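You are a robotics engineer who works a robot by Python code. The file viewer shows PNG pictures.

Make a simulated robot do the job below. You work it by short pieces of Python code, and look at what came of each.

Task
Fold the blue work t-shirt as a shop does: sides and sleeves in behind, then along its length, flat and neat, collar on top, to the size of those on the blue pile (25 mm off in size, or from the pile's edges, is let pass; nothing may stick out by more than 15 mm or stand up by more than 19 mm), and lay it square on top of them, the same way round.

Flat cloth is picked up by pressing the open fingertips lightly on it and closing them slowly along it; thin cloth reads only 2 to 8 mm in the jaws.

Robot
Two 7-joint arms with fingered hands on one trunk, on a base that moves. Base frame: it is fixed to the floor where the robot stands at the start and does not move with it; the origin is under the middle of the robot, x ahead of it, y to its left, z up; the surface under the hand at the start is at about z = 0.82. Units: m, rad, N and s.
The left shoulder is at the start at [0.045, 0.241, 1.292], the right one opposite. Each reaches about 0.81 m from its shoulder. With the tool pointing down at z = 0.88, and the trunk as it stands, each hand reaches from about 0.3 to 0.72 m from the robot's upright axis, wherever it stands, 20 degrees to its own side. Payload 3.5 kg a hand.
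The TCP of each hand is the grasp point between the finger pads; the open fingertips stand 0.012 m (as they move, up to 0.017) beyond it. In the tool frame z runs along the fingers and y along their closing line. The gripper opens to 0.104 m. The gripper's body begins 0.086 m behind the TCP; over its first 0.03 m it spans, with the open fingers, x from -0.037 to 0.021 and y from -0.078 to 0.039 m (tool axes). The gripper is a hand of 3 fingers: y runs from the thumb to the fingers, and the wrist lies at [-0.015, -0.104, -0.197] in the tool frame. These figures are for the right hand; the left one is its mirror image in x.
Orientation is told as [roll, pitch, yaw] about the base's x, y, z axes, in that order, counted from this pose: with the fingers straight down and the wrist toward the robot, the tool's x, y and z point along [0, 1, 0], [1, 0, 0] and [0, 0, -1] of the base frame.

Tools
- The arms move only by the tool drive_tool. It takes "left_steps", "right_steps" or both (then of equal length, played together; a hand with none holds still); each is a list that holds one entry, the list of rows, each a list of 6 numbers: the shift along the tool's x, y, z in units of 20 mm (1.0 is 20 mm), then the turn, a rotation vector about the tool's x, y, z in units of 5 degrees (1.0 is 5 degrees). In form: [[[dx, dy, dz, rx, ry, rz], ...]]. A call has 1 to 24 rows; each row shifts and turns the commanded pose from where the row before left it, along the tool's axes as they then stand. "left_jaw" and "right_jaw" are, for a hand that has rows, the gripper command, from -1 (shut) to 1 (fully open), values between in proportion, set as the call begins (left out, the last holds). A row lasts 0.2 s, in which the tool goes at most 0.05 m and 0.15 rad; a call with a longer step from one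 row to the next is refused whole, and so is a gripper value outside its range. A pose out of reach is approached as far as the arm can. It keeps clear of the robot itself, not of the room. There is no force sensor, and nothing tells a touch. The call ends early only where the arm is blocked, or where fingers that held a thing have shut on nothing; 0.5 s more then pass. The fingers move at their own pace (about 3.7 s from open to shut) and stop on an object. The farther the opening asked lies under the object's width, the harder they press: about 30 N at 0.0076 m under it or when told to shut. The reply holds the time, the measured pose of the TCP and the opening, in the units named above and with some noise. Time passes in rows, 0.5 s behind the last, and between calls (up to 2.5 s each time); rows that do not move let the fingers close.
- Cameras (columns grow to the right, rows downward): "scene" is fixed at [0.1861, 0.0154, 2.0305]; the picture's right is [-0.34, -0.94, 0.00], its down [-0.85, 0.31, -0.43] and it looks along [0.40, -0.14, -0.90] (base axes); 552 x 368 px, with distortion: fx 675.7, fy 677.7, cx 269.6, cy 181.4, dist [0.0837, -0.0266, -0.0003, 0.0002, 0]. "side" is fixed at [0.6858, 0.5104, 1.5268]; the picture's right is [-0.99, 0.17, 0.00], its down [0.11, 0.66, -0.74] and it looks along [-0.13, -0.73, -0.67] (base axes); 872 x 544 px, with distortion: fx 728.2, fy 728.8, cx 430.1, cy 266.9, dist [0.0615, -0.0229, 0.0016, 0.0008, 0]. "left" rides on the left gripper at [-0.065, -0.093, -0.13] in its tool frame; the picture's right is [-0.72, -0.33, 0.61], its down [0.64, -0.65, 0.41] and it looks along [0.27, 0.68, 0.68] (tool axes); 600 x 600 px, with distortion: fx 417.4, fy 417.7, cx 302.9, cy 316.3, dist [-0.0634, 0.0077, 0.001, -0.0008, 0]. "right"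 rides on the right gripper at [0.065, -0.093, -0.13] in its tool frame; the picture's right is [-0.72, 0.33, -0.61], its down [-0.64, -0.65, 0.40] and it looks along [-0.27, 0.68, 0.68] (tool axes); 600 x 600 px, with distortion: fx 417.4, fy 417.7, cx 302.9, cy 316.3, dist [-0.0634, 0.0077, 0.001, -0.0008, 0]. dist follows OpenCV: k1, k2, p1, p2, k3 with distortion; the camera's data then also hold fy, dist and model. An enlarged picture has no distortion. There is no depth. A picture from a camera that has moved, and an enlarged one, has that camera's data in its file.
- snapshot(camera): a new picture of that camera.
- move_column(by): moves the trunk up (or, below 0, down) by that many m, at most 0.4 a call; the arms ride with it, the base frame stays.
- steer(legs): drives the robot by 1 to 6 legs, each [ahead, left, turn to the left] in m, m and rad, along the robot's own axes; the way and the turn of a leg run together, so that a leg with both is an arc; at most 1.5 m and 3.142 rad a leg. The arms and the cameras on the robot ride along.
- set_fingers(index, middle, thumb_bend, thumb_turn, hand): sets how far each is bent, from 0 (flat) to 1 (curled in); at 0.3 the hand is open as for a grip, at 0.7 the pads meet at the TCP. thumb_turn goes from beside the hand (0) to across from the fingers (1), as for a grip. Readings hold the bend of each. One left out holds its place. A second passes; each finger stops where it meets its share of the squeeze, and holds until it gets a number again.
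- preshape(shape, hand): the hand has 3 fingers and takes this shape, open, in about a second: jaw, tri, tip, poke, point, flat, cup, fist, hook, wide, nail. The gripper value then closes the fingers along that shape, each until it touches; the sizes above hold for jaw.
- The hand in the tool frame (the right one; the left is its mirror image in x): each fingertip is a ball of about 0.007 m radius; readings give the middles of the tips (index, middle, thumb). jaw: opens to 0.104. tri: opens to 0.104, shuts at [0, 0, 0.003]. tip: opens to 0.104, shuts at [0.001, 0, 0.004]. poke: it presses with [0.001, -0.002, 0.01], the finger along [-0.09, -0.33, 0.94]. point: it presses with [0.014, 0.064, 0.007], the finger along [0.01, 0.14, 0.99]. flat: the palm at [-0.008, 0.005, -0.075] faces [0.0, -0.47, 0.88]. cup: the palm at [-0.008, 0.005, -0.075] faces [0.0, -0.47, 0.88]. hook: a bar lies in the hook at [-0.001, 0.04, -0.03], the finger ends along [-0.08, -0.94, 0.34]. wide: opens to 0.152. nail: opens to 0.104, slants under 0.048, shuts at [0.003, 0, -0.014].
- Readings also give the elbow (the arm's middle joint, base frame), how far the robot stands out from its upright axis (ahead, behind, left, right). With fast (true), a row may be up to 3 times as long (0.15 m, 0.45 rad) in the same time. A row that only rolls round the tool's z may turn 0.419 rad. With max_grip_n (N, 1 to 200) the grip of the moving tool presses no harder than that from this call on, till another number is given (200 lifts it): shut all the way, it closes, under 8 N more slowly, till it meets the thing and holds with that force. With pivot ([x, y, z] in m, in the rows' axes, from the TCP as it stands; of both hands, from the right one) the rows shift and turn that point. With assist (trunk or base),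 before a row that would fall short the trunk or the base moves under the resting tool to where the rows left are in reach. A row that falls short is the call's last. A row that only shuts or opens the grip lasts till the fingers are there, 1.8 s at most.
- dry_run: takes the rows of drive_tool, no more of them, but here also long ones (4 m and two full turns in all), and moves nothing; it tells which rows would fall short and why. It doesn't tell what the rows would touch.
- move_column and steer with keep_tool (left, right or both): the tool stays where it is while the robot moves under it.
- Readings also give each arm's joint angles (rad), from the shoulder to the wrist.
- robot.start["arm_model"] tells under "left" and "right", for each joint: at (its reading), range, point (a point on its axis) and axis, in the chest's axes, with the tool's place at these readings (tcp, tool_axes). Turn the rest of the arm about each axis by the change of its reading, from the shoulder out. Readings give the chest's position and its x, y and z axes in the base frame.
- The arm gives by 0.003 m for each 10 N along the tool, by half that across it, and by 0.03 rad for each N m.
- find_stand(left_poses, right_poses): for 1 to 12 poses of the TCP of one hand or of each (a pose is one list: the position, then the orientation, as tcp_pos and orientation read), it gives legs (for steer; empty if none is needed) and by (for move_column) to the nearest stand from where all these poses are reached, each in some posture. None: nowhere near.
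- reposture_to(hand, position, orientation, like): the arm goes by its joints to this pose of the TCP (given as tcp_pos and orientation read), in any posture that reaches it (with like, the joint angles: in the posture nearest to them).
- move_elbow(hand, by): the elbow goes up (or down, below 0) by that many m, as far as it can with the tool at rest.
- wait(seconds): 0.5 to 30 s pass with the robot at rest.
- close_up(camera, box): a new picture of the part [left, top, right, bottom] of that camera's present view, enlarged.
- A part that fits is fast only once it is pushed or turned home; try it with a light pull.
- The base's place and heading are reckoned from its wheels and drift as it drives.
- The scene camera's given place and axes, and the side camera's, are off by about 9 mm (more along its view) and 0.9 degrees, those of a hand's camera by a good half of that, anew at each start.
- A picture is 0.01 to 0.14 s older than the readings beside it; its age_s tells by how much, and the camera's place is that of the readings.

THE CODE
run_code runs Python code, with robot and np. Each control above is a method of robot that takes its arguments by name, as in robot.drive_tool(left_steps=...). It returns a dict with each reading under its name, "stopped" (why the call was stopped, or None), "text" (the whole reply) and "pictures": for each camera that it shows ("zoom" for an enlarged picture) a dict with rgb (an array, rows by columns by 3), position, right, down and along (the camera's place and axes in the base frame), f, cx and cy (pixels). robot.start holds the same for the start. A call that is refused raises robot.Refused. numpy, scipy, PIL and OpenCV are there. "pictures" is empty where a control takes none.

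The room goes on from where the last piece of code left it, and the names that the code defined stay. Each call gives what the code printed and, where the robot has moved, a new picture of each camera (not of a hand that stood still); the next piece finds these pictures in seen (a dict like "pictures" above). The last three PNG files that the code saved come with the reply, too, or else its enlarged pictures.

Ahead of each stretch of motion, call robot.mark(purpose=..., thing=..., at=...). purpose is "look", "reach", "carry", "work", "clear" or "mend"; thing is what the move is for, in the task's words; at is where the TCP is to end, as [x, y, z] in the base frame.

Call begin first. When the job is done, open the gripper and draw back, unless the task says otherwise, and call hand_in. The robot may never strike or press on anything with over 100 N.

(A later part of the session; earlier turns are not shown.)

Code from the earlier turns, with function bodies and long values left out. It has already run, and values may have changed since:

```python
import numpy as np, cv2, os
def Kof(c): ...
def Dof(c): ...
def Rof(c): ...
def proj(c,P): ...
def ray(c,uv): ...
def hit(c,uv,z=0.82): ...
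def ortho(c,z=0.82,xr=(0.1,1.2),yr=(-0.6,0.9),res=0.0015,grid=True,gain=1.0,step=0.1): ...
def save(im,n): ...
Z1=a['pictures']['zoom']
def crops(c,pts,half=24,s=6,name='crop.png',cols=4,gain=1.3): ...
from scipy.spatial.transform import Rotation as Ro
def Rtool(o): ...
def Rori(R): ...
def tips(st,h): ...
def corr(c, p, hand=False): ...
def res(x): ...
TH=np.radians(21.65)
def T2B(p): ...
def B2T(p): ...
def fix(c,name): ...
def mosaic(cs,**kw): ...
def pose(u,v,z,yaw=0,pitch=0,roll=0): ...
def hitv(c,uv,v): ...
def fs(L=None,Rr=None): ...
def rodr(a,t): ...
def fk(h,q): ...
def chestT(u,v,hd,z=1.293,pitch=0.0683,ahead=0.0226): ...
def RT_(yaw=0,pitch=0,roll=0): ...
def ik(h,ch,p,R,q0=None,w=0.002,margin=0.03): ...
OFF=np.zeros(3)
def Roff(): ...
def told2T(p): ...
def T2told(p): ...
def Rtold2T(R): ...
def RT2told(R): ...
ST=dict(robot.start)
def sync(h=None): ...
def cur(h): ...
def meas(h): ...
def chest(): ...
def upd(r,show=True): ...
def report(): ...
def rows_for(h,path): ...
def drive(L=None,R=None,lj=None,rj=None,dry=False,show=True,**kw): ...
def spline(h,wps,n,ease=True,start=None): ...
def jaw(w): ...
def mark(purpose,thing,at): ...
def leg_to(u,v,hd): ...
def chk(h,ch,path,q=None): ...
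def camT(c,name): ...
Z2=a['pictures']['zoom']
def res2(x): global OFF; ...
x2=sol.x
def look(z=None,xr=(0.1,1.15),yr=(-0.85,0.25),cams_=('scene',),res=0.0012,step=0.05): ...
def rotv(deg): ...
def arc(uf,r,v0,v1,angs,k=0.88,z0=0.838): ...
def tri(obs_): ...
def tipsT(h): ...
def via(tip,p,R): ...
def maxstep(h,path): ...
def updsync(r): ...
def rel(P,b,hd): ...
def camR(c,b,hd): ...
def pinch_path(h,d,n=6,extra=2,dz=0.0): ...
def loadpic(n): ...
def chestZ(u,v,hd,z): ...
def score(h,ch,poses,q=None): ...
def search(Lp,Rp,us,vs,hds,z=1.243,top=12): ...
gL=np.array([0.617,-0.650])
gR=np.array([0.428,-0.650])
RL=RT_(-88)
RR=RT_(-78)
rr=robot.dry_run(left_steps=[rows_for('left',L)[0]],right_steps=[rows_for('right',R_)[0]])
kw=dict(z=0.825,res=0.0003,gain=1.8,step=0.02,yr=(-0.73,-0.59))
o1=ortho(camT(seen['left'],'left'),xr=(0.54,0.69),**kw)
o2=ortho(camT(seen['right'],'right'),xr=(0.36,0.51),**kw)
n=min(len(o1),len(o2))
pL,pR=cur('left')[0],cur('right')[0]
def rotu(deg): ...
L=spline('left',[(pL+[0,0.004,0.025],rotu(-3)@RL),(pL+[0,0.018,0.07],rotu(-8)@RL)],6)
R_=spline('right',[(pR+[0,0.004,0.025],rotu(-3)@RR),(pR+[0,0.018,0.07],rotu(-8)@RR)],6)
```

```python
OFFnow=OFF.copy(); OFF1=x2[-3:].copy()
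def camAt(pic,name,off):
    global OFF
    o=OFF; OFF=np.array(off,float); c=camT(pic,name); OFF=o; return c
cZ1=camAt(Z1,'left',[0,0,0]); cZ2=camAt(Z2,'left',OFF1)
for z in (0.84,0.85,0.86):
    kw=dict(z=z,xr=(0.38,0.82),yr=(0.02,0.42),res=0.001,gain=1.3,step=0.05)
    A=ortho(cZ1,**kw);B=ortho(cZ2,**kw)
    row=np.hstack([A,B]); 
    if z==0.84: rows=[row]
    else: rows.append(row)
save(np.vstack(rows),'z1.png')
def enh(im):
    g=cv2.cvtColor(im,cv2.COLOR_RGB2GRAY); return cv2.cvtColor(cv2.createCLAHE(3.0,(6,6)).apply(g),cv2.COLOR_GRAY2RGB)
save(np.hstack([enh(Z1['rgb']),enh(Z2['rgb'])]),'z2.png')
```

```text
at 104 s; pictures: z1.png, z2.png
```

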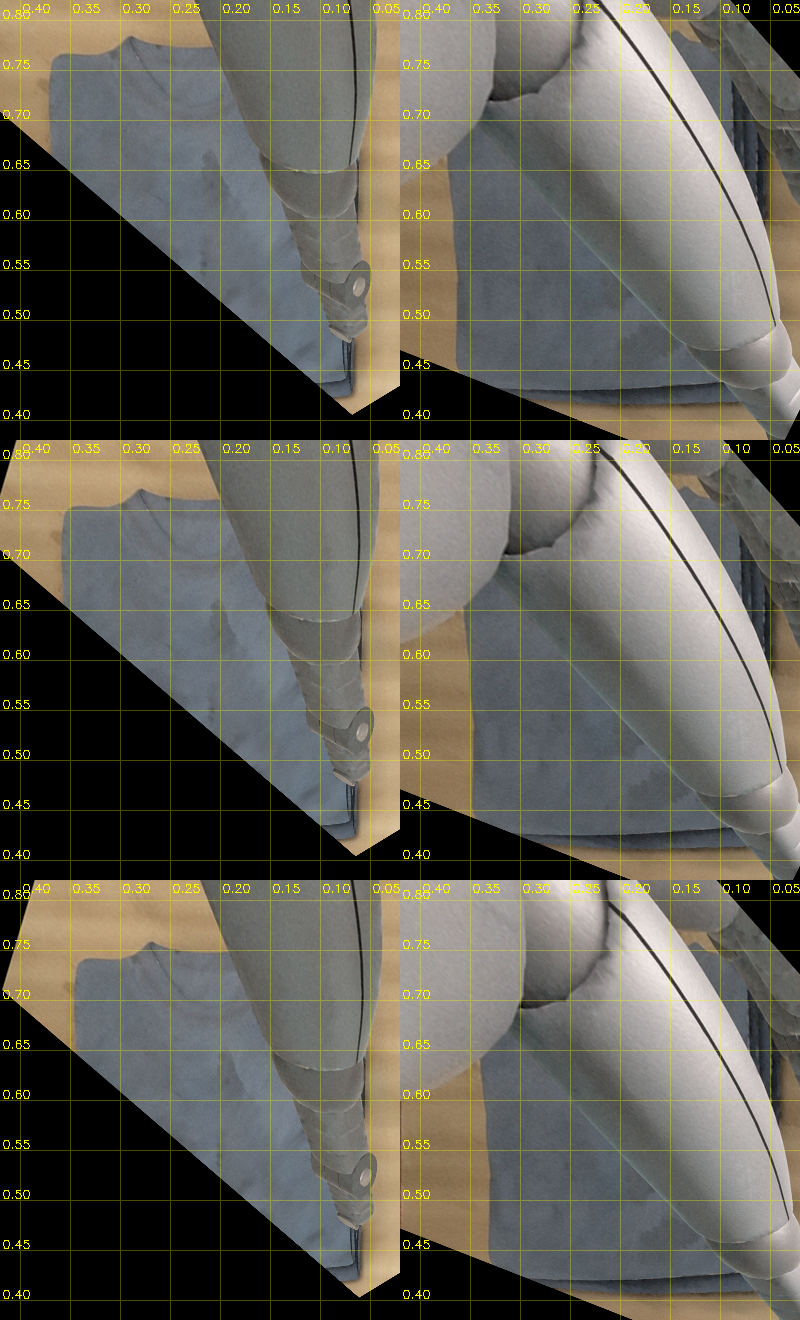

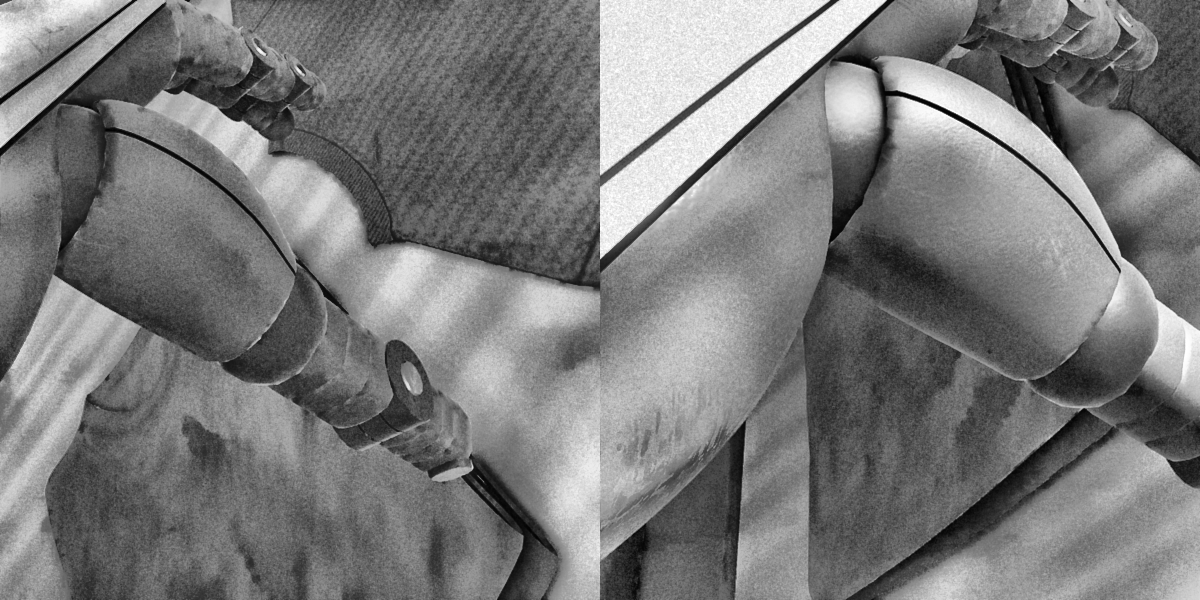

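```python
pa=loadpic('053_left'); pb=loadpic('115_left'); pc=loadpic('118_left'); pd=loadpic('123_left')
def crop2(p,box,s=5):
    im=p['rgb'][box[1]:box[3],box[0]:box[2]]; return (255*(cv2.resize(im,None,fx=s,fy=s,interpolation=cv2.INTER_CUBIC)/255.)**0.55).astype(np.uint8)
save(np.hstack([crop2(pa,(60,430,180,600),4),crop2(pb,(100,430,230,600),4),crop2(pc,(100,430,230,600),4)]),'z1.png')
z=robot.close_up(camera='scene',box=[0,270,100,368]); save((255*(z['pictures']['zoom']['rgb']/255.)**0.55).astype(np.uint8),'z2.png'); Zp=camT(z['pictures']['zoom'],'scene')
```

```text
at 104 s; pictures: z1.png, z2.png
```

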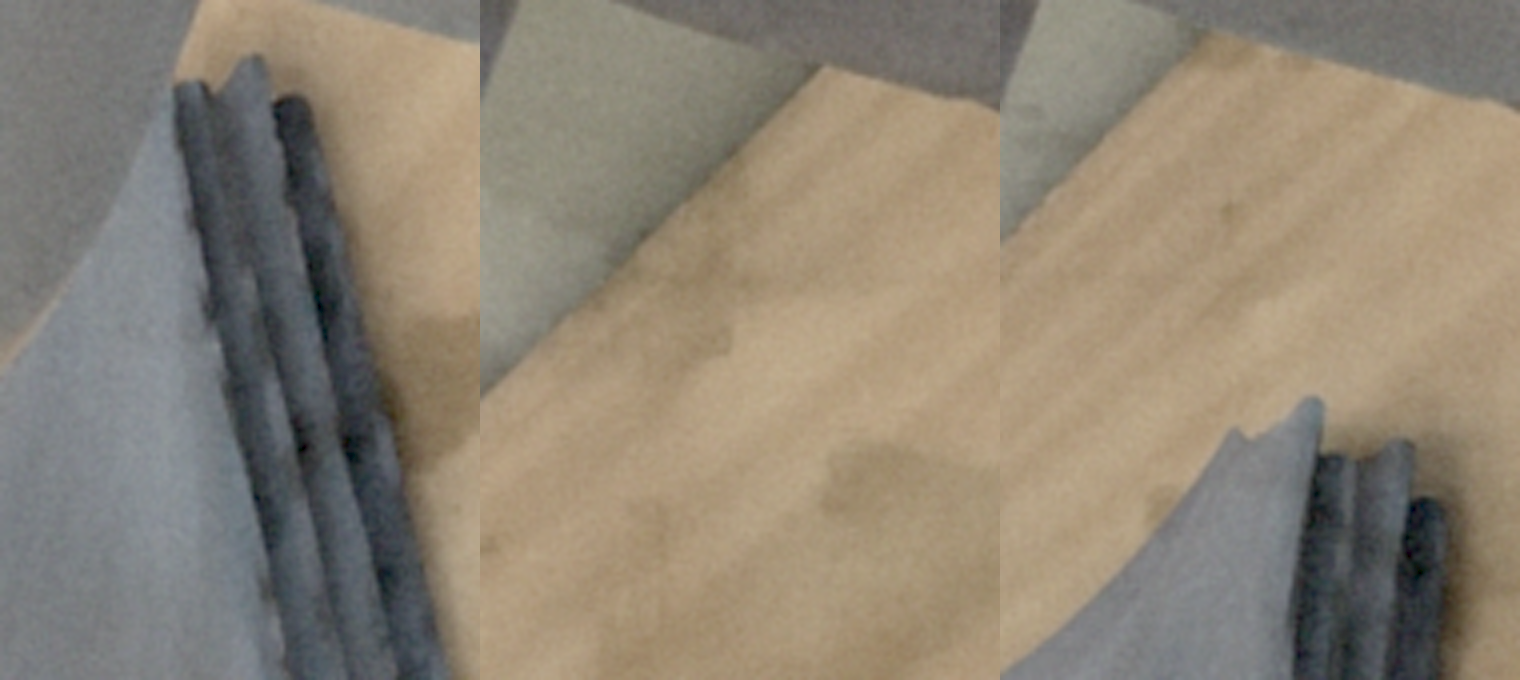

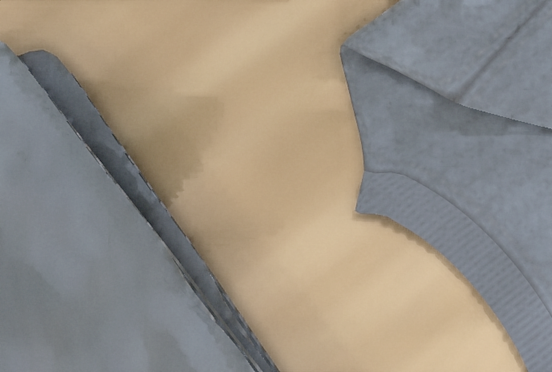

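```python
ca,cc,cdd=[camAt(p,'left',OFF1) for p in (pa,pc,pd)]
for z in (0.845,0.85,0.855,0.86,0.865):
    print(z,'scene',np.round(hit(Zp,[(8,48),(128,195),(252,368)],z)[:,:2],3).tolist(),
      'a',np.round(hit(ca,[(60+175/4,430+100/4),(60+228/4,430+380/4),(60+285/4,599)],z)[:,:2],3).tolist(),
      'c',np.round(hit(cc,[(179.5,530),(173,599),(158.7,537.5)],z)[:,:2],3).tolist(),
      'Z1',np.round(hit(cZ1,[(523,540),(86,398),(47,490)],z)[:,:2],3).tolist())
```

```text
0.845 scene [[0.75, 0.08], [0.655, 0.075], [0.554, 0.077]] a [[0.742, 0.087], [0.656, 0.086], [0.588, 0.085]] c [[0.767, 0.094], [0.694, 0.09], [0.782, 0.135]] Z1 [[0.44, 0.074], [0.776, 0.286], [0.753, 0.359]]
0.85 scene [[0.748, 0.079], [0.653, 0.075], [0.552, 0.076]] a [[0.734, 0.08], [0.651, 0.079], [0.584, 0.079]] c [[0.76, 0.086], [0.688, 0.082], [0.775, 0.126]] Z1 [[0.439, 0.072], [0.77, 0.281], [0.747, 0.353]]
0.855 scene [[0.745, 0.078], [0.651, 0.074], [0.55, 0.075]] a [[0.727, 0.073], [0.645, 0.072], [0.58, 0.072]] c [[0.753, 0.078], [0.683, 0.074], [0.767, 0.117]] Z1 [[0.438, 0.071], [0.764, 0.276], [0.741, 0.346]]
0.86 scene [[0.743, 0.078], [0.649, 0.074], [0.549, 0.075]] a [[0.719, 0.066], [0.639, 0.065], [0.576, 0.065]] c [[0.746, 0.07], [0.678, 0.066], [0.76, 0.108]] Z1 [[0.437, 0.069], [0.757, 0.271], [0.735, 0.34]]
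0.865 scene [[0.741, 0.077], [0.647, 0.073], [0.547, 0.074]] a [[0.711, 0.06], [0.634, 0.059], [0.572, 0.059]] c [[0.739, 0.062], [0.672, 0.058], [0.753, 0.099]] Z1 [[0.435, 0.067], [0.751, 0.266], [0.729, 0.334]]
at 104 s; pictures: none, as the robot has not moved
```

```python
uL,uR=0.6165,0.4245
L=spline('left',[([uL,-0.575,0.972],rotu(-16)@RL),([uL,-0.515,1.033],rotu(-24)@RL)],9)
R_=spline('right',[([uR,-0.575,0.972],rotu(-16)@RR),([uR,-0.515,1.033],rotu(-24)@RR)],9)
rr=robot.dry_run(left_steps=[rows_for('left',L)[0]],right_steps=[rows_for('right',R_)[0]]); print(rr['text'][:300],maxstep('left',L),maxstep('right',R_))
if rr['text'].startswith('every'):
    mark('work','fold the blue work t-shirt along its length',L[-1][0])
    r=drive(L,R_)
```

```text
right hand would fall short: row 9 (row 9: joint 2, 6 at its end (1 is at the shoulder); short by 0.006 m and 0.017 rad; the last pose is in reach with the trunk moved by 0.05 m; with assist the robot looks for a place from which the rows are in reach)
left fingertips at the last pose, as now bent ( (np.float64(0.0242), np.float64(0.042)) (np.float64(0.0242), np.float64(0.042))
at 104 s; pictures: scene, side
```

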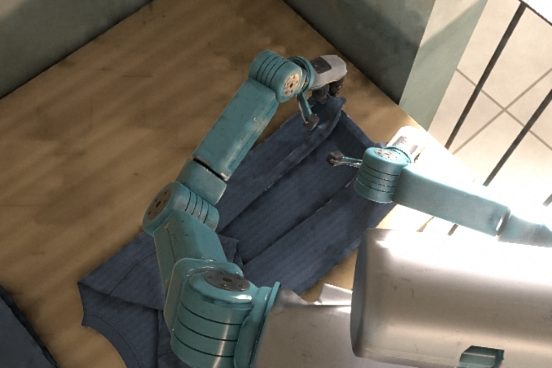

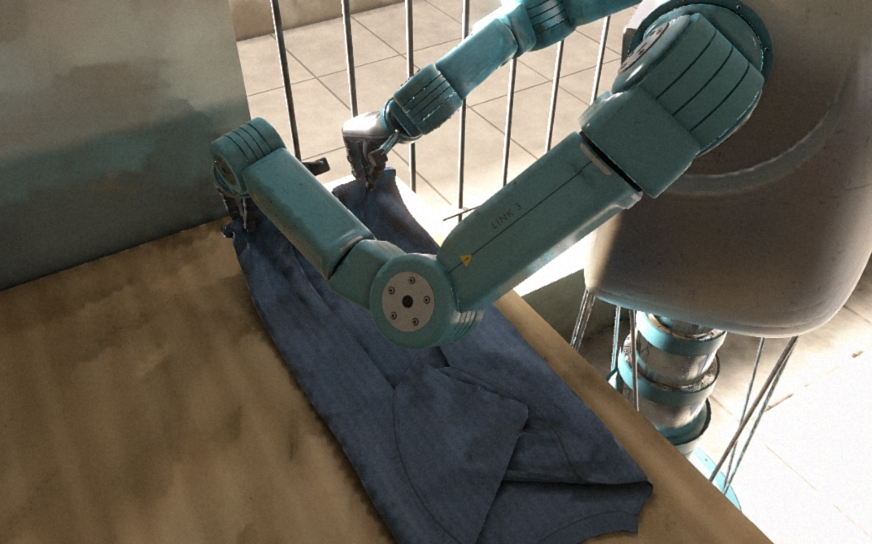

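```python
RR=RT_(-72)
L=spline('left',[([uL,-0.578,0.945],rotu(-13)@RL),([uL,-0.525,0.970],rotu(-18)@RL)],7)
R_=spline('right',[([uR,-0.578,0.945],rotu(-13)@RT_(-75)),([uR,-0.525,0.970],rotu(-18)@RR)],7)
rr=robot.dry_run(left_steps=[rows_for('left',L)[0]],right_steps=[rows_for('right',R_)[0]]); print(rr['text'][:300],maxstep('left',L),maxstep('right',R_))
if rr['text'].startswith('every'):
    mark('work','fold the blue work t-shirt along its length',[uL,-0.525,1.03])
    r=drive(L,R_,show=False)
    r=robot.move_column(by=0.06); updsync(r)
```

```text
every row is in reach
left fingertips at the last pose, as now bent (base frame): [[0.765, -0.265, 0.968], [0.781, -0.259, 0.967], [0.765, -0.249, 0.963]]
right fingertips at the last pose, as now bent (base frame): [[0.598, -0.329, 0.966], [0.583, -0.342, 0.969], [0.583, -0.321, 0.963]] (np.float64(0.0205), np.float64(0.034)) (np.float64(0.0206), np.float64(0.039))
t 107.8 stopped None
left T [ 0.617  -0.5249  1.0294] rpy [ -0.7 -17.9 -87.9] meas-cmd mm [0. 0. 0.] w 0.0 elbow [ 0.574 -0.097  1.121] bend [0.69, 0.7, 0.7, 1.0]
    tips [[-0.0061, 0.0038, 0.0049], [0.0111, 0.0053, 0.0053], [0.001, -0.0115, 0.0037]] q [0.459, 0.848, -0.358, 1.855, 1.045, -0.906, -0.091]
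right T [ 0.4247 -0.5251  1.0294] rpy [ -5.8 -17.2 -71.2] meas-cmd mm [0. 0. 0.] w 0.0 elbow [ 0.169 -0.558  1.209] bend [0.69, 0.7, 0.68, 1.0]
    tips [[0.0073, 0.0042, 0.0053], [-0.0138, 0.0051, 0.0041], [0.0003, -0.0125, 0.0038]] q [1.311, -0.272, -1.689, 1.513, 0.419, -2.012, 1.862]
base [ 0.11  -0.231] -56.9 out [0.57, 0.24, 0.54, 0.3] chest [ 0.122 -0.245  1.303] pitch 3.6
at 108 s; pictures: scene, right, left, side
```

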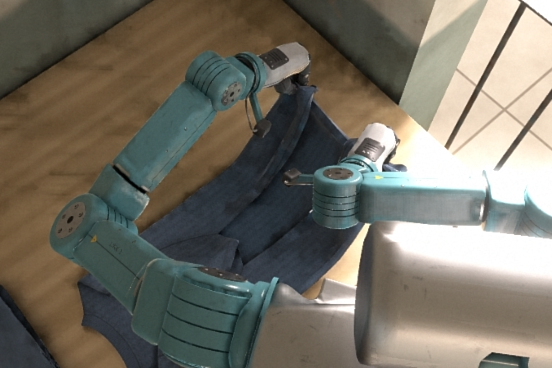

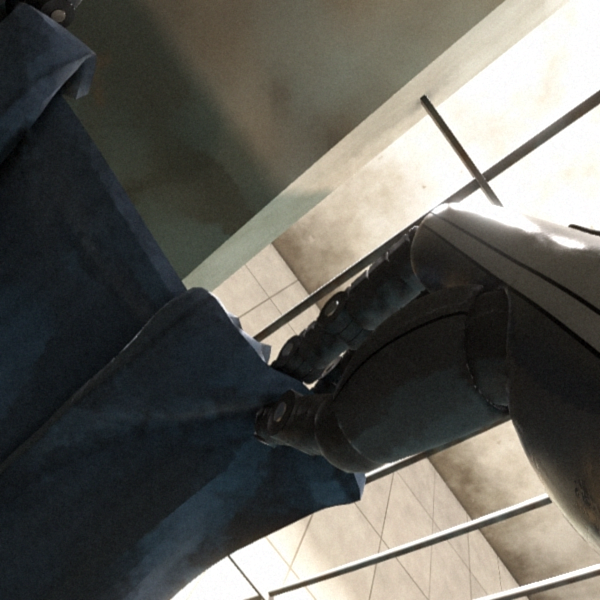

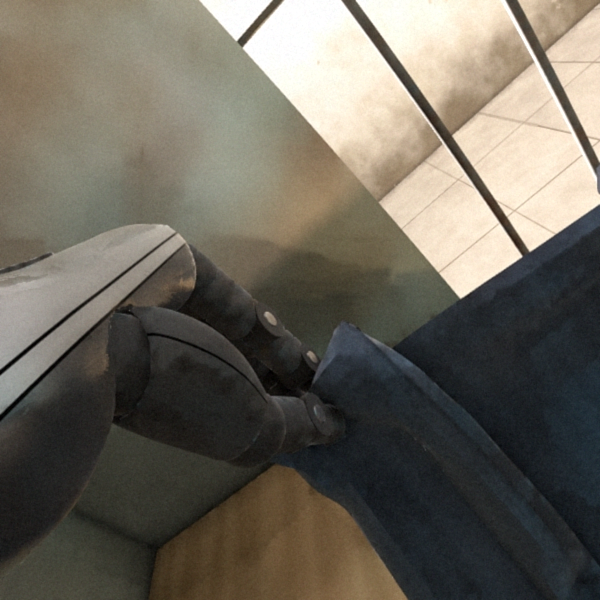

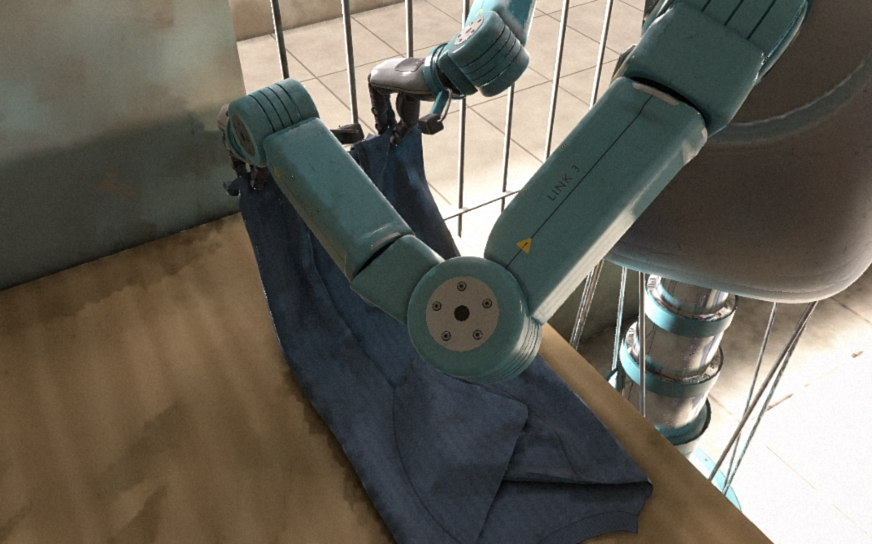

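```python
def base():
    b=ST['robot x, y, heading']; return told2T([b[0],b[1],0]),np.degrees(b[2]-TH+OFF[2])
b,hd=base(); lg=leg_to(b[0],b[1]+0.315,hd); lg[2]=0.0; print(lg)
mark('work','fold the blue work t-shirt along its length',[uL,-0.21,1.03])
r=robot.steer(legs=[lg]); updsync(r)
look(cams_=('scene',),xr=(0.25,0.8),yr=(-0.6,0.2),res=0.001)
```

```text
[-0.2639294520354458, 0.17194837698643534, 0.0]
t 110.9 stopped None
left T [ 0.614  -0.2116  1.0303] rpy [ -0.7 -18.  -88. ] meas-cmd mm [0. 0. 0.] w 0.0 elbow [0.572 0.215 1.122] bend [0.69, 0.7, 0.7, 1.0]
    tips [[-0.0066, 0.0038, 0.0038], [0.0111, 0.0053, 0.0053], [0.001, -0.0115, 0.0037]] q [0.459, 0.846, -0.358, 1.855, 1.047, -0.906, -0.093]
right T [ 0.4217 -0.2118  1.0303] rpy [ -5.8 -17.3 -71.2] meas-cmd mm [0. 0. 0.] w 0.0 elbow [ 0.165 -0.245  1.21 ] bend [0.69, 0.7, 0.68, 1.0]
    tips [[0.0073, 0.0042, 0.0053], [-0.0138, 0.0051, 0.0041], [0.0003, -0.0125, 0.0038]] q [1.312, -0.271, -1.689, 1.513, 0.419, -2.011, 1.862]
base [0.109 0.086] -56.5 out [0.57, 0.24, 0.54, 0.3] chest [0.119 0.069 1.304] pitch 3.6
at 111 s; pictures: scene, right, left, side, o_scene.png
```

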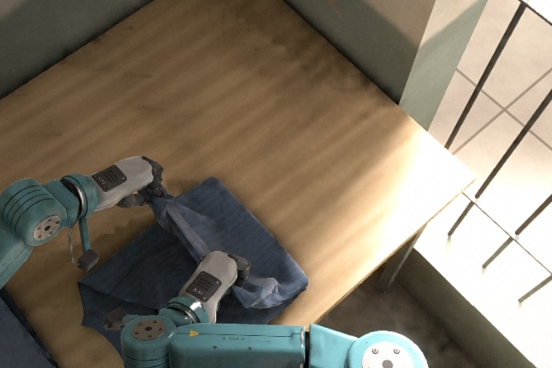

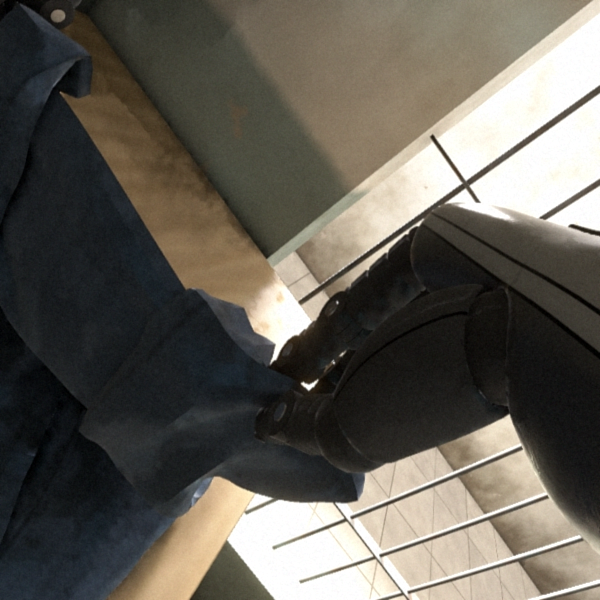

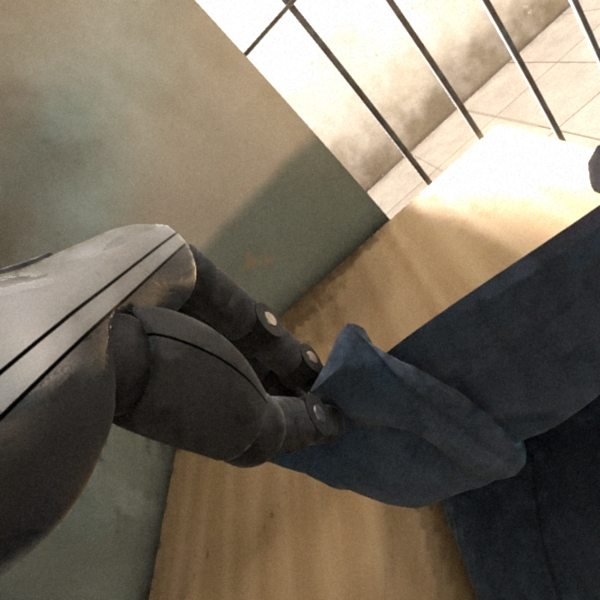

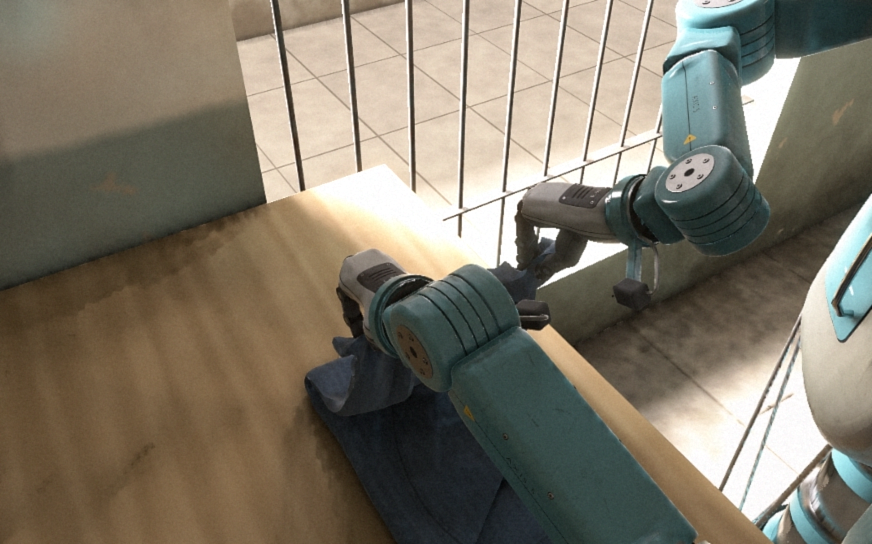

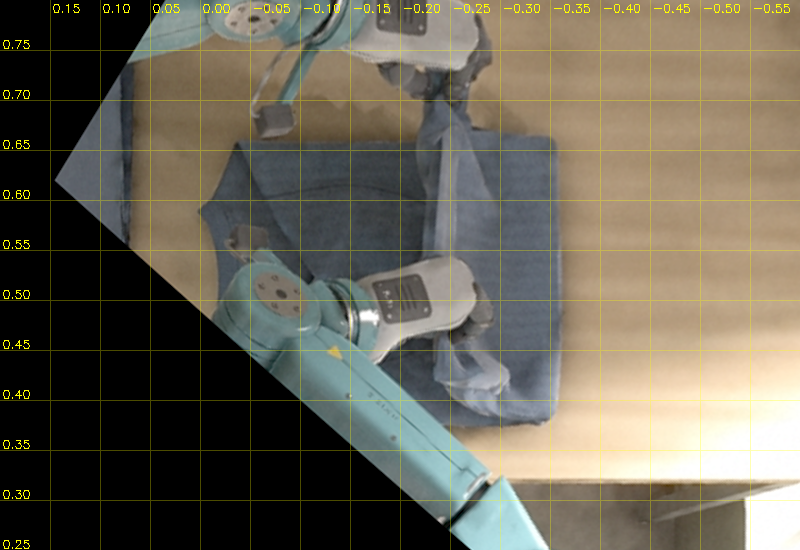

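```python
Le=[cur('left'),([0.615,-0.085,0.862],rotu(-30)@RT_(-88)),([0.615,-0.005,0.853],RT_(-85,8))]
Re=[cur('right'),([0.425,-0.085,0.862],rotu(-28)@RT_(-68)),([0.425,-0.005,0.853],RT_(-60,8))]
search(Le,Re,[0.03,0.06,0.09],[0.17,0.20,0.23,0.26],[-44,-50,-56],z=1.303,top=10)
a=robot.close_up(camera='scene',box=[120,160,330,330]); save((255*(a['pictures']['zoom']['rgb']/255.)**0.6).astype(np.uint8),'z1.png')
```

```text
(np.float64(0.56), 0.09, 0.23, -50, [0.19, 1.07, 1.36], [0.06, 0.99, 1.48])
(np.float64(0.55), 0.09, 0.26, -50, [0.19, 0.85, 1.24], [0.07, 1.01, 1.44])
(np.float64(0.53), 0.09, 0.23, -44, [0.18, 0.83, 1.21], [0.06, 1.12, 1.61])
(np.float64(0.41), 0.09, 0.2, -44, [0.18, 1.05, 1.33], [0.04, 1.08, 1.63])
(np.float64(0.28), 0.06, 0.23, -44, [0.21, 0.58, 1.06], [0.08, 0.9, 1.45])
(np.float64(0.21), 0.09, 0.17, -44, [0.18, 1.2, 1.43], [0.02, 1.03, 1.65])
(np.float64(0.18), 0.09, 0.26, -44, [0.19, 0.48, 1.07], [0.08, 1.14, 1.57])
at 111 s; pictures: z1.png
```

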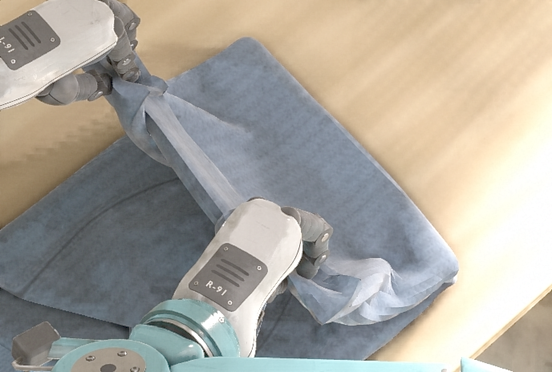

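```python
lg=leg_to(0.09,0.24,-50); print(lg)
mark('work','fold the blue work t-shirt along its length',cur('left')[0])
r=robot.steer(legs=[lg],keep_tool='both'); updsync(r)
L=spline('left',[([0.615,-0.150,0.975],rotu(-25)@RT_(-88)),([0.615,-0.103,0.905],rotu(-30)@RT_(-88))],10)
R_=spline('right',[([0.423,-0.150,0.975],rotu(-24)@RT_(-72)),([0.423,-0.103,0.905],rotu(-28)@RT_(-72))],10)
rr=robot.dry_run(left_steps=[rows_for('left',L)[0]],right_steps=[rows_for('right',R_)[0]]); print(rr['text'][:300],maxstep('left',L),maxstep('right',R_))
if rr['text'].startswith('every') and not ST['stopped']:
    mark('work','fold the blue work t-shirt along its length',L[-1][0])
    r=drive(L,R_)
    look(cams_=('scene',),xr=(0.25,0.8),yr=(-0.6,0.2),res=0.001)
```

```text
[-0.135216601793198, 0.07688815392802198, 0.11370713944513888]
t 115.0 stopped None
left T [ 0.6131 -0.2135  1.0299] rpy [ -0.8 -17.9 -87.9] meas-cmd mm [0. 0. 0.] w 0.0 elbow [0.512 0.201 1.156] bend [0.69, 0.7, 0.7, 1.0]
    tips [[-0.0066, 0.0038, 0.0038], [0.0111, 0.0053, 0.0053], [0.001, -0.0115, 0.0037]] q [1.037, 0.255, -0.616, 0.976, 1.012, -0.862, -0.424]
right T [ 0.4208 -0.2138  1.0297] rpy [ -5.7 -17.  -71.2] meas-cmd mm [0. 0. 0.] w 0.0 elbow [ 0.119 -0.17   1.229] bend [0.69, 0.7, 0.68, 1.0]
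    tips [[0.0073, 0.0042, 0.0053], [-0.0138, 0.0051, 0.0041], [0.0003, -0.0125, 0.0038]] q [1.395, 0.087, -1.646, 1.443, 0.433, -1.714, 1.712]
base [0.085 0.24 ] -50.6 out [0.72, 0.24, 0.37, 0.3] chest [0.102 0.223 1.304] pitch 3.6
every row is in reach
left fingertips at the last pose, as now bent (base frame): [[0.609, 0.127, 0.904], [0.625, 0.132, 0.903], [0.609, 0.142, 0.896]]
right fingertips at the last pose, as now bent (base frame): [[0.442, 0.063, 0.902], [0.426, 0.05, 0.906], [0.427, 0.07, 0.896]] (np.float64(0.0224), np.float64(0.034)) (np.float64(0.0224), np.float64(0.029))
t 117.8 stopped None
left T [ 0.615  -0.1023  0.9046] rpy [ -1.4 -29.8 -87.3] meas-cmd mm [-0.   0.7 -0.4] w 0.0 elbow [0.485 0.326 1.066] bend [0.69, 0.7, 0.7, 1.0]
    tips [[-0.0066, 0.0038, 0.0038], [0.0111, 0.0053, 0.0053], [0.001, -0.0115, 0.0037]] q [0.524, 0.449, -0.447, 1.21, 1.449, -0.553, -0.962]
right T [ 0.423  -0.1028  0.9055] rpy [ -9.4 -26.5 -69.5] meas-cmd mm [0.  0.2 0.5] w 0.0 elbow [ 0.135 -0.051  1.106] bend [0.69, 0.7, 0.68, 1.0]
    tips [[0.0073, 0.0042, 0.0053], [-0.0138, 0.0051, 0.0041], [0.0001, -0.0119, 0.0028]] q [0.887, -0.209, -1.62, 1.134, -0.199, -1.785, 1.731]
base [0.085 0.24 ] -50.6 out [0.63, 0.24, 0.43, 0.3] chest [0.102 0.223 1.304] pitch 3.6
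at 118 s; pictures: scene, right, left, side, o_scene.png
```

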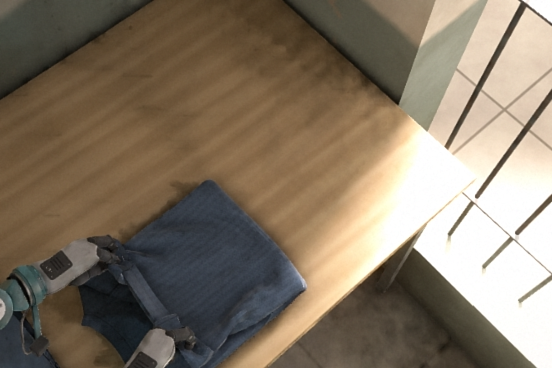

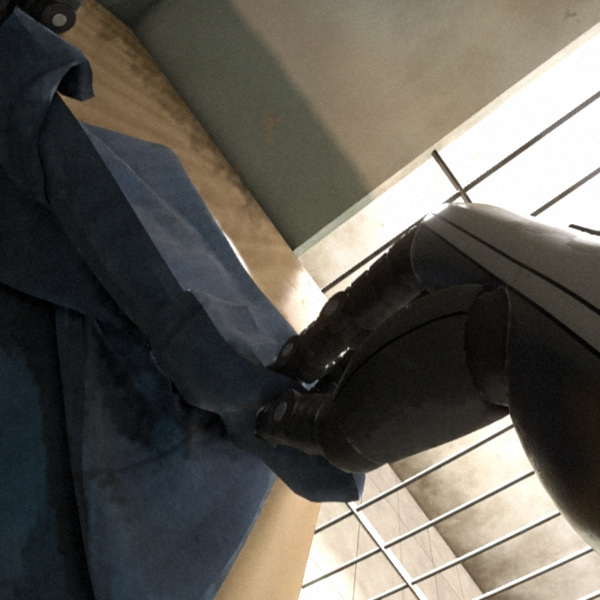

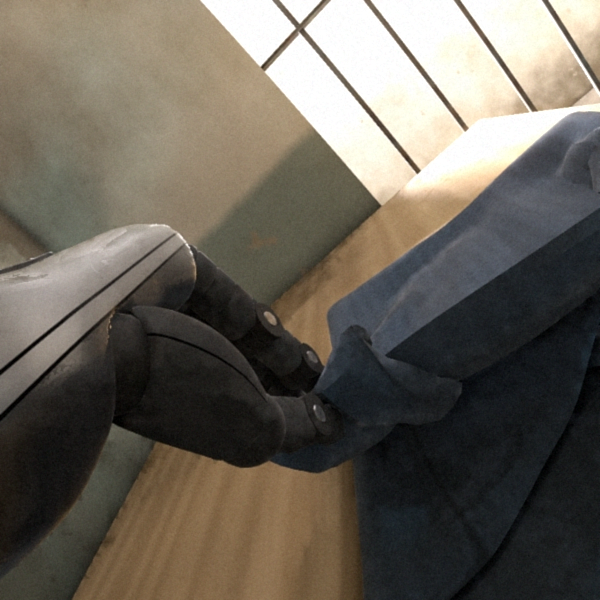

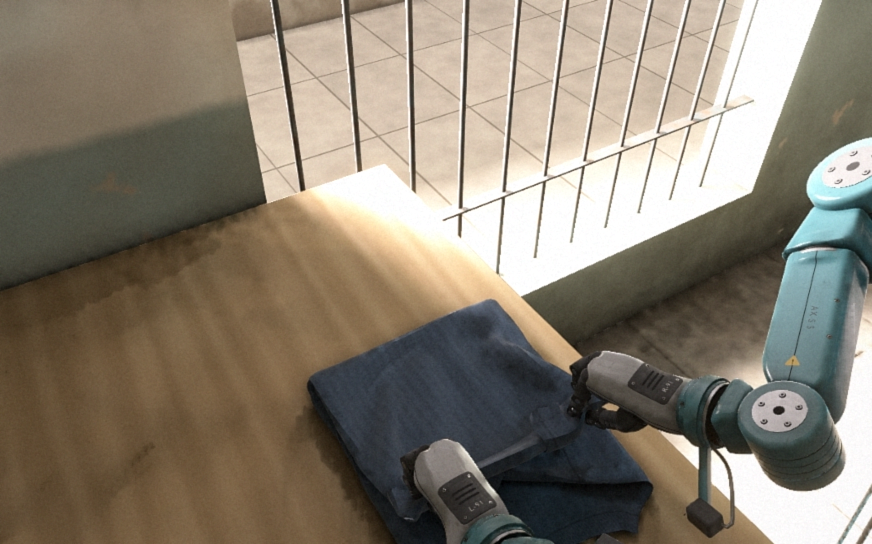

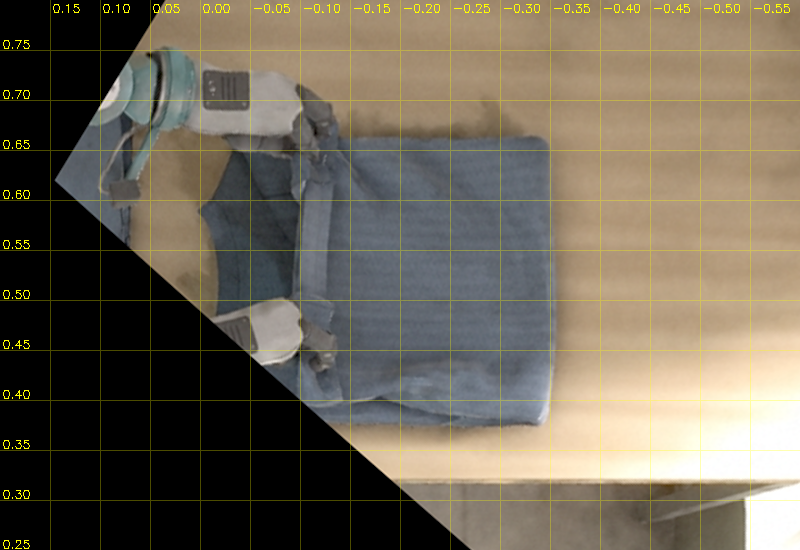

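```python
L=spline('left',[([0.615,-0.090,0.860],rotu(-30)@RT_(-88))],5)
R_=spline('right',[([0.419,-0.088,0.860],rotu(-28)@RT_(-74))],5)
rr=robot.dry_run(left_steps=[rows_for('left',L)[0]],right_steps=[rows_for('right',R_)[0]]); print(rr['text'][:300])
for h,P in (('left',L),('right',R_)):
    p,R=P[-1]; print(h,'cam',np.round(p+R@np.array([0.065*(1 if h=='right' else -1),-0.093,-0.13]),3))
if rr['text'].startswith('every'):
    mark('work','fold the blue work t-shirt along its length',L[-1][0])
    r=drive(L,R_)
    a=robot.close_up(camera='side',box=[400,290,680,544]); save((255*(a['pictures']['zoom']['rgb']/255.)**0.6).astype(np.uint8),'z1.png')
    a=robot.close_up(camera='scene',box=[70,170,320,368]); save(ortho(camT(a['pictures']['zoom'],'scene'),z=0.835,xr=(0.3,0.72),yr=(-0.4,0.1),res=0.0006,gain=1.7,step=0.05),'z2.png')
```

```text
every row is in reach
left fingertips at the last pose, as now bent (base frame): [[0.604, 0.139, 0.859], [0.62, 0.144, 0.858], [0.604, 0.154, 0.851]]
right fingertips at the last pose, as now bent (base frame): [[0.433, 0.075, 0.857], [0.416, 0.063, 0.861], [0.418, 0.083, 0.852]]
left cam [0.547 0.054 0.927]
right cam [0.456 0.068 0.924]
t 119.8 stopped None
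left T [ 0.615  -0.0895  0.8604] rpy [ -1.4 -29.9 -87.5] meas-cmd mm [0.  0.5 0.4] w 0.0 elbow [0.47  0.319 1.055] bend [0.69, 0.7, 0.7, 1.0]
    tips [[-0.0066, 0.0038, 0.0038], [0.0111, 0.0053, 0.0053], [0.001, -0.0115, 0.0037]] q [0.487, 0.384, -0.379, 1.065, 1.602, -0.567, -1.246]
right T [ 0.4187 -0.088   0.8603] rpy [ -8.5 -27.  -71.6] meas-cmd mm [-0.3  0.   0.3] w 0.0 elbow [ 0.138 -0.017  1.095] bend [0.69, 0.7, 0.68, 1.0]
    tips [[0.0073, 0.0042, 0.0053], [-0.0138, 0.0051, 0.0041], [0.0001, -0.0119, 0.0028]] q [0.812, -0.297, -1.682, 0.918, -0.215, -1.702, 1.855]
base [0.085 0.24 ] -50.6 out [0.62, 0.24, 0.41, 0.31] chest [0.102 0.223 1.304] pitch 3.6
at 120 s; pictures: scene, right, left, side, z1.png, z2.png
```

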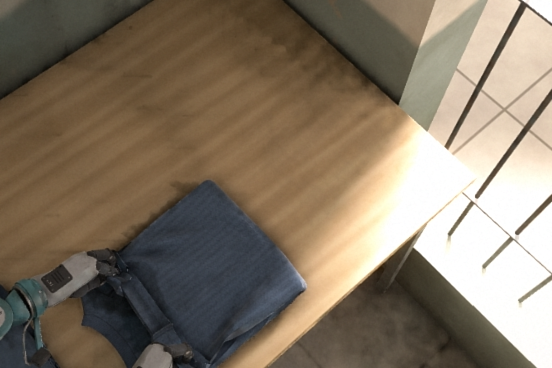

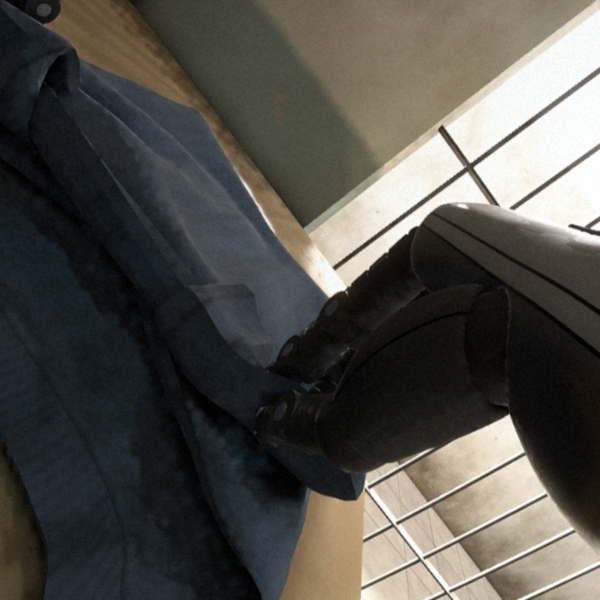

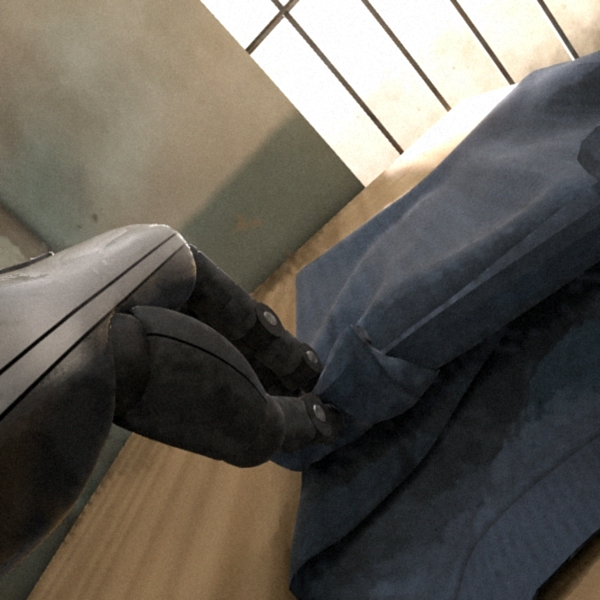

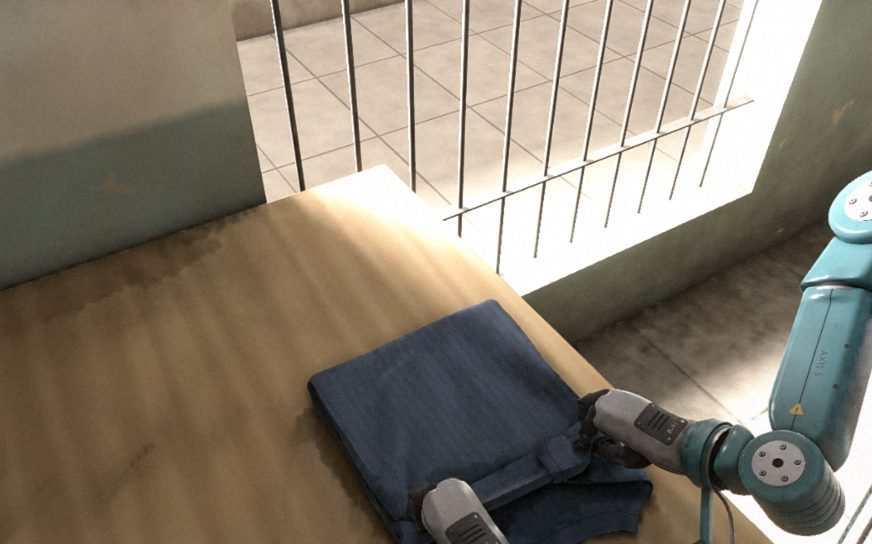

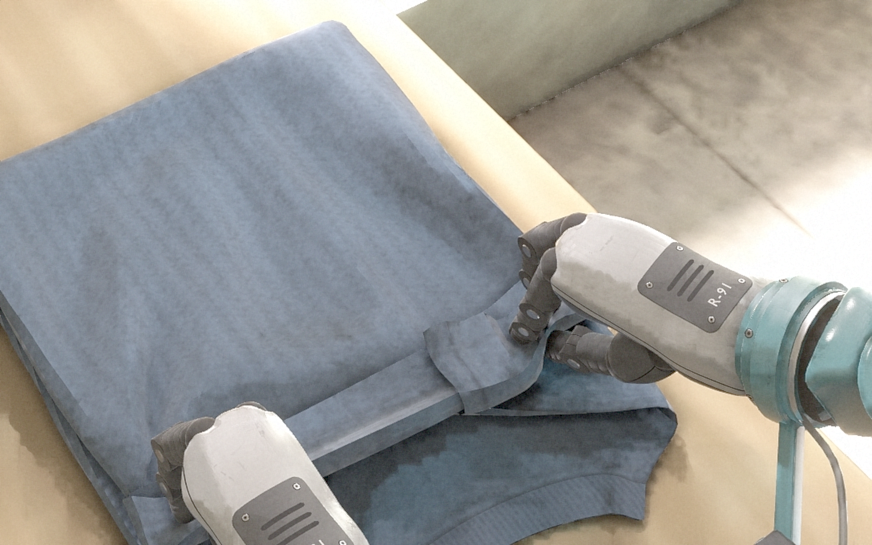

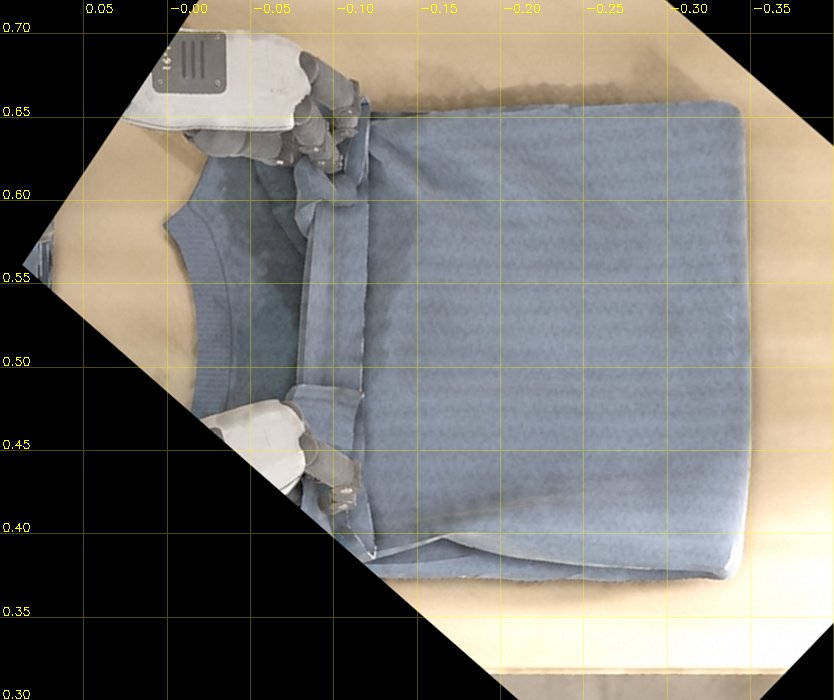

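```python
fl=[0.002,0.029,0.004]; fr=[-0.002,0.029,0.004]
L=[cur('left')]+spline('left',[via(fl,[0.612,-0.112,0.866],RT_(-86,-12)),via(fl,[0.608,-0.135,0.862],RT_(-84,8))],9)
R_=[cur('right')]+spline('right',[via(fr,[0.428,-0.112,0.866],RT_(-68,-12)),via(fr,[0.436,-0.135,0.862],RT_(-64,8))],9)
rr=robot.dry_run(left_steps=[rows_for('left',L)[0]],right_steps=[rows_for('right',R_)[0]]); print(rr['text'][:300],maxstep('left',L),maxstep('right',R_))
for h,P in (('left',L),('right',R_)):
    p,R=P[-1]; print(h,'cam',np.round(p+R@np.array([0.065*(1 if h=='right' else -1),-0.093,-0.13]),3))
```

```text
every row is in reach
left fingertips at the last pose, as now bent (base frame): [[0.599, 0.12, 0.866], [0.614, 0.127, 0.864], [0.597, 0.137, 0.868]]
right fingertips at the last pose, as now bent (base frame): [[0.445, 0.062, 0.865], [0.432, 0.046, 0.866], [0.429, 0.067, 0.869]] (np.float64(0.0073), np.float64(0.101)) (np.float64(0.0076), np.float64(0.099))
left cam [ 0.531 -0.04   1.012]
right cam [ 0.451 -0.014  1.012]
at 120 s; pictures: scene, side
```

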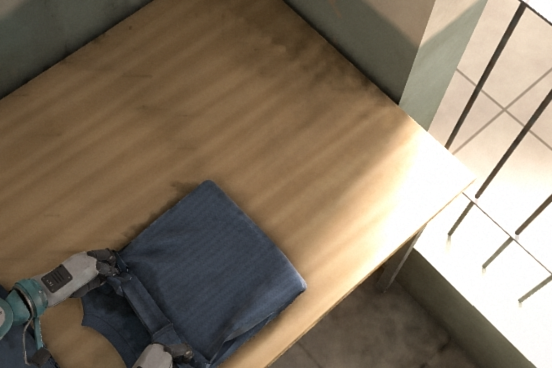

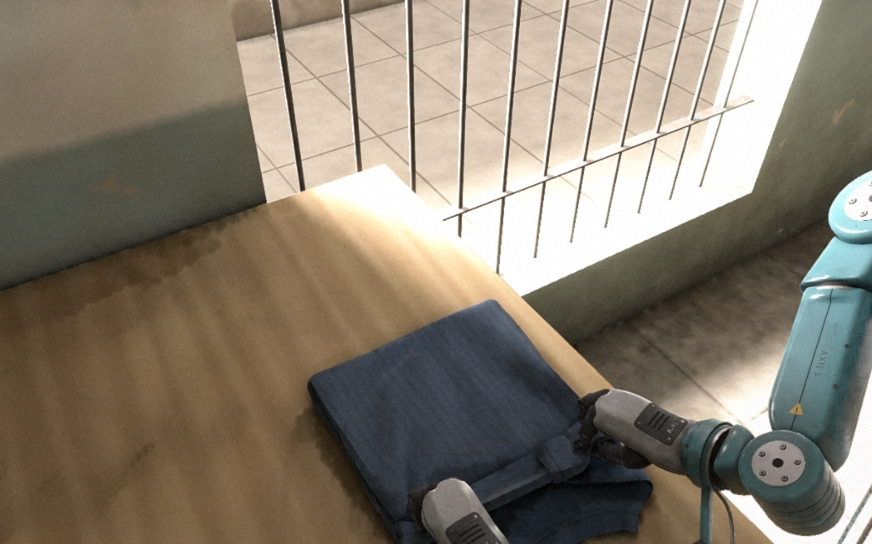

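```python
L=[cur('left')]*2+L; R_=[cur('right')]*2+R_
mark('clear','hem of the blue work t-shirt',L[-1][0])
r=drive(L,R_,lj=jaw(0.044),rj=jaw(0.044))
a=robot.close_up(camera='side',box=[380,340,660,544]); save((255*(a['pictures']['zoom']['rgb']/255.)**0.6).astype(np.uint8),'z1.png'); Zs=camT(a['pictures']['zoom'],'side')
a=robot.close_up(camera='scene',box=[70,170,320,368]); Zc=camT(a['pictures']['zoom'],'scene'); save(ortho(Zc,z=0.84,xr=(0.3,0.72),yr=(-0.4,0.1),res=0.0006,gain=1.7,step=0.05),'z2.png')
```

```text
t 123.5 stopped None
left T [ 0.6035 -0.1071  0.8707] rpy [ -0.2   8.  -84.1] meas-cmd mm [0.4 0.1 0.7] w 0.0437 elbow [0.498 0.223 1.12 ] bend [0.53, 0.53, 0.54, 1.0]
    tips [[-0.0054, 0.0296, 0.0032], [0.0109, 0.029, 0.0048], [0.0001, -0.0297, 0.0032]] q [0.894, 0.276, -0.721, 0.901, 0.822, -1.021, -0.297]
right T [ 0.4254 -0.1086  0.8702] rpy [ -0.1   8.1 -64.1] meas-cmd mm [-0.1  0.3  0.2] w 0.0429 elbow [ 0.11  -0.109  1.122] bend [0.53, 0.53, 0.54, 1.0]
    tips [[0.0059, 0.029, 0.0036], [-0.0115, 0.0291, 0.0046], [-0.0003, -0.0305, 0.0028]] q [0.969, -0.019, -1.391, 1.197, 0.384, -1.428, 1.48]
base [0.085 0.24 ] -50.6 out [0.66, 0.24, 0.38, 0.3] chest [0.102 0.223 1.304] pitch 3.6
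at 124 s; pictures: scene, right, left, side, z1.png, z2.png
```

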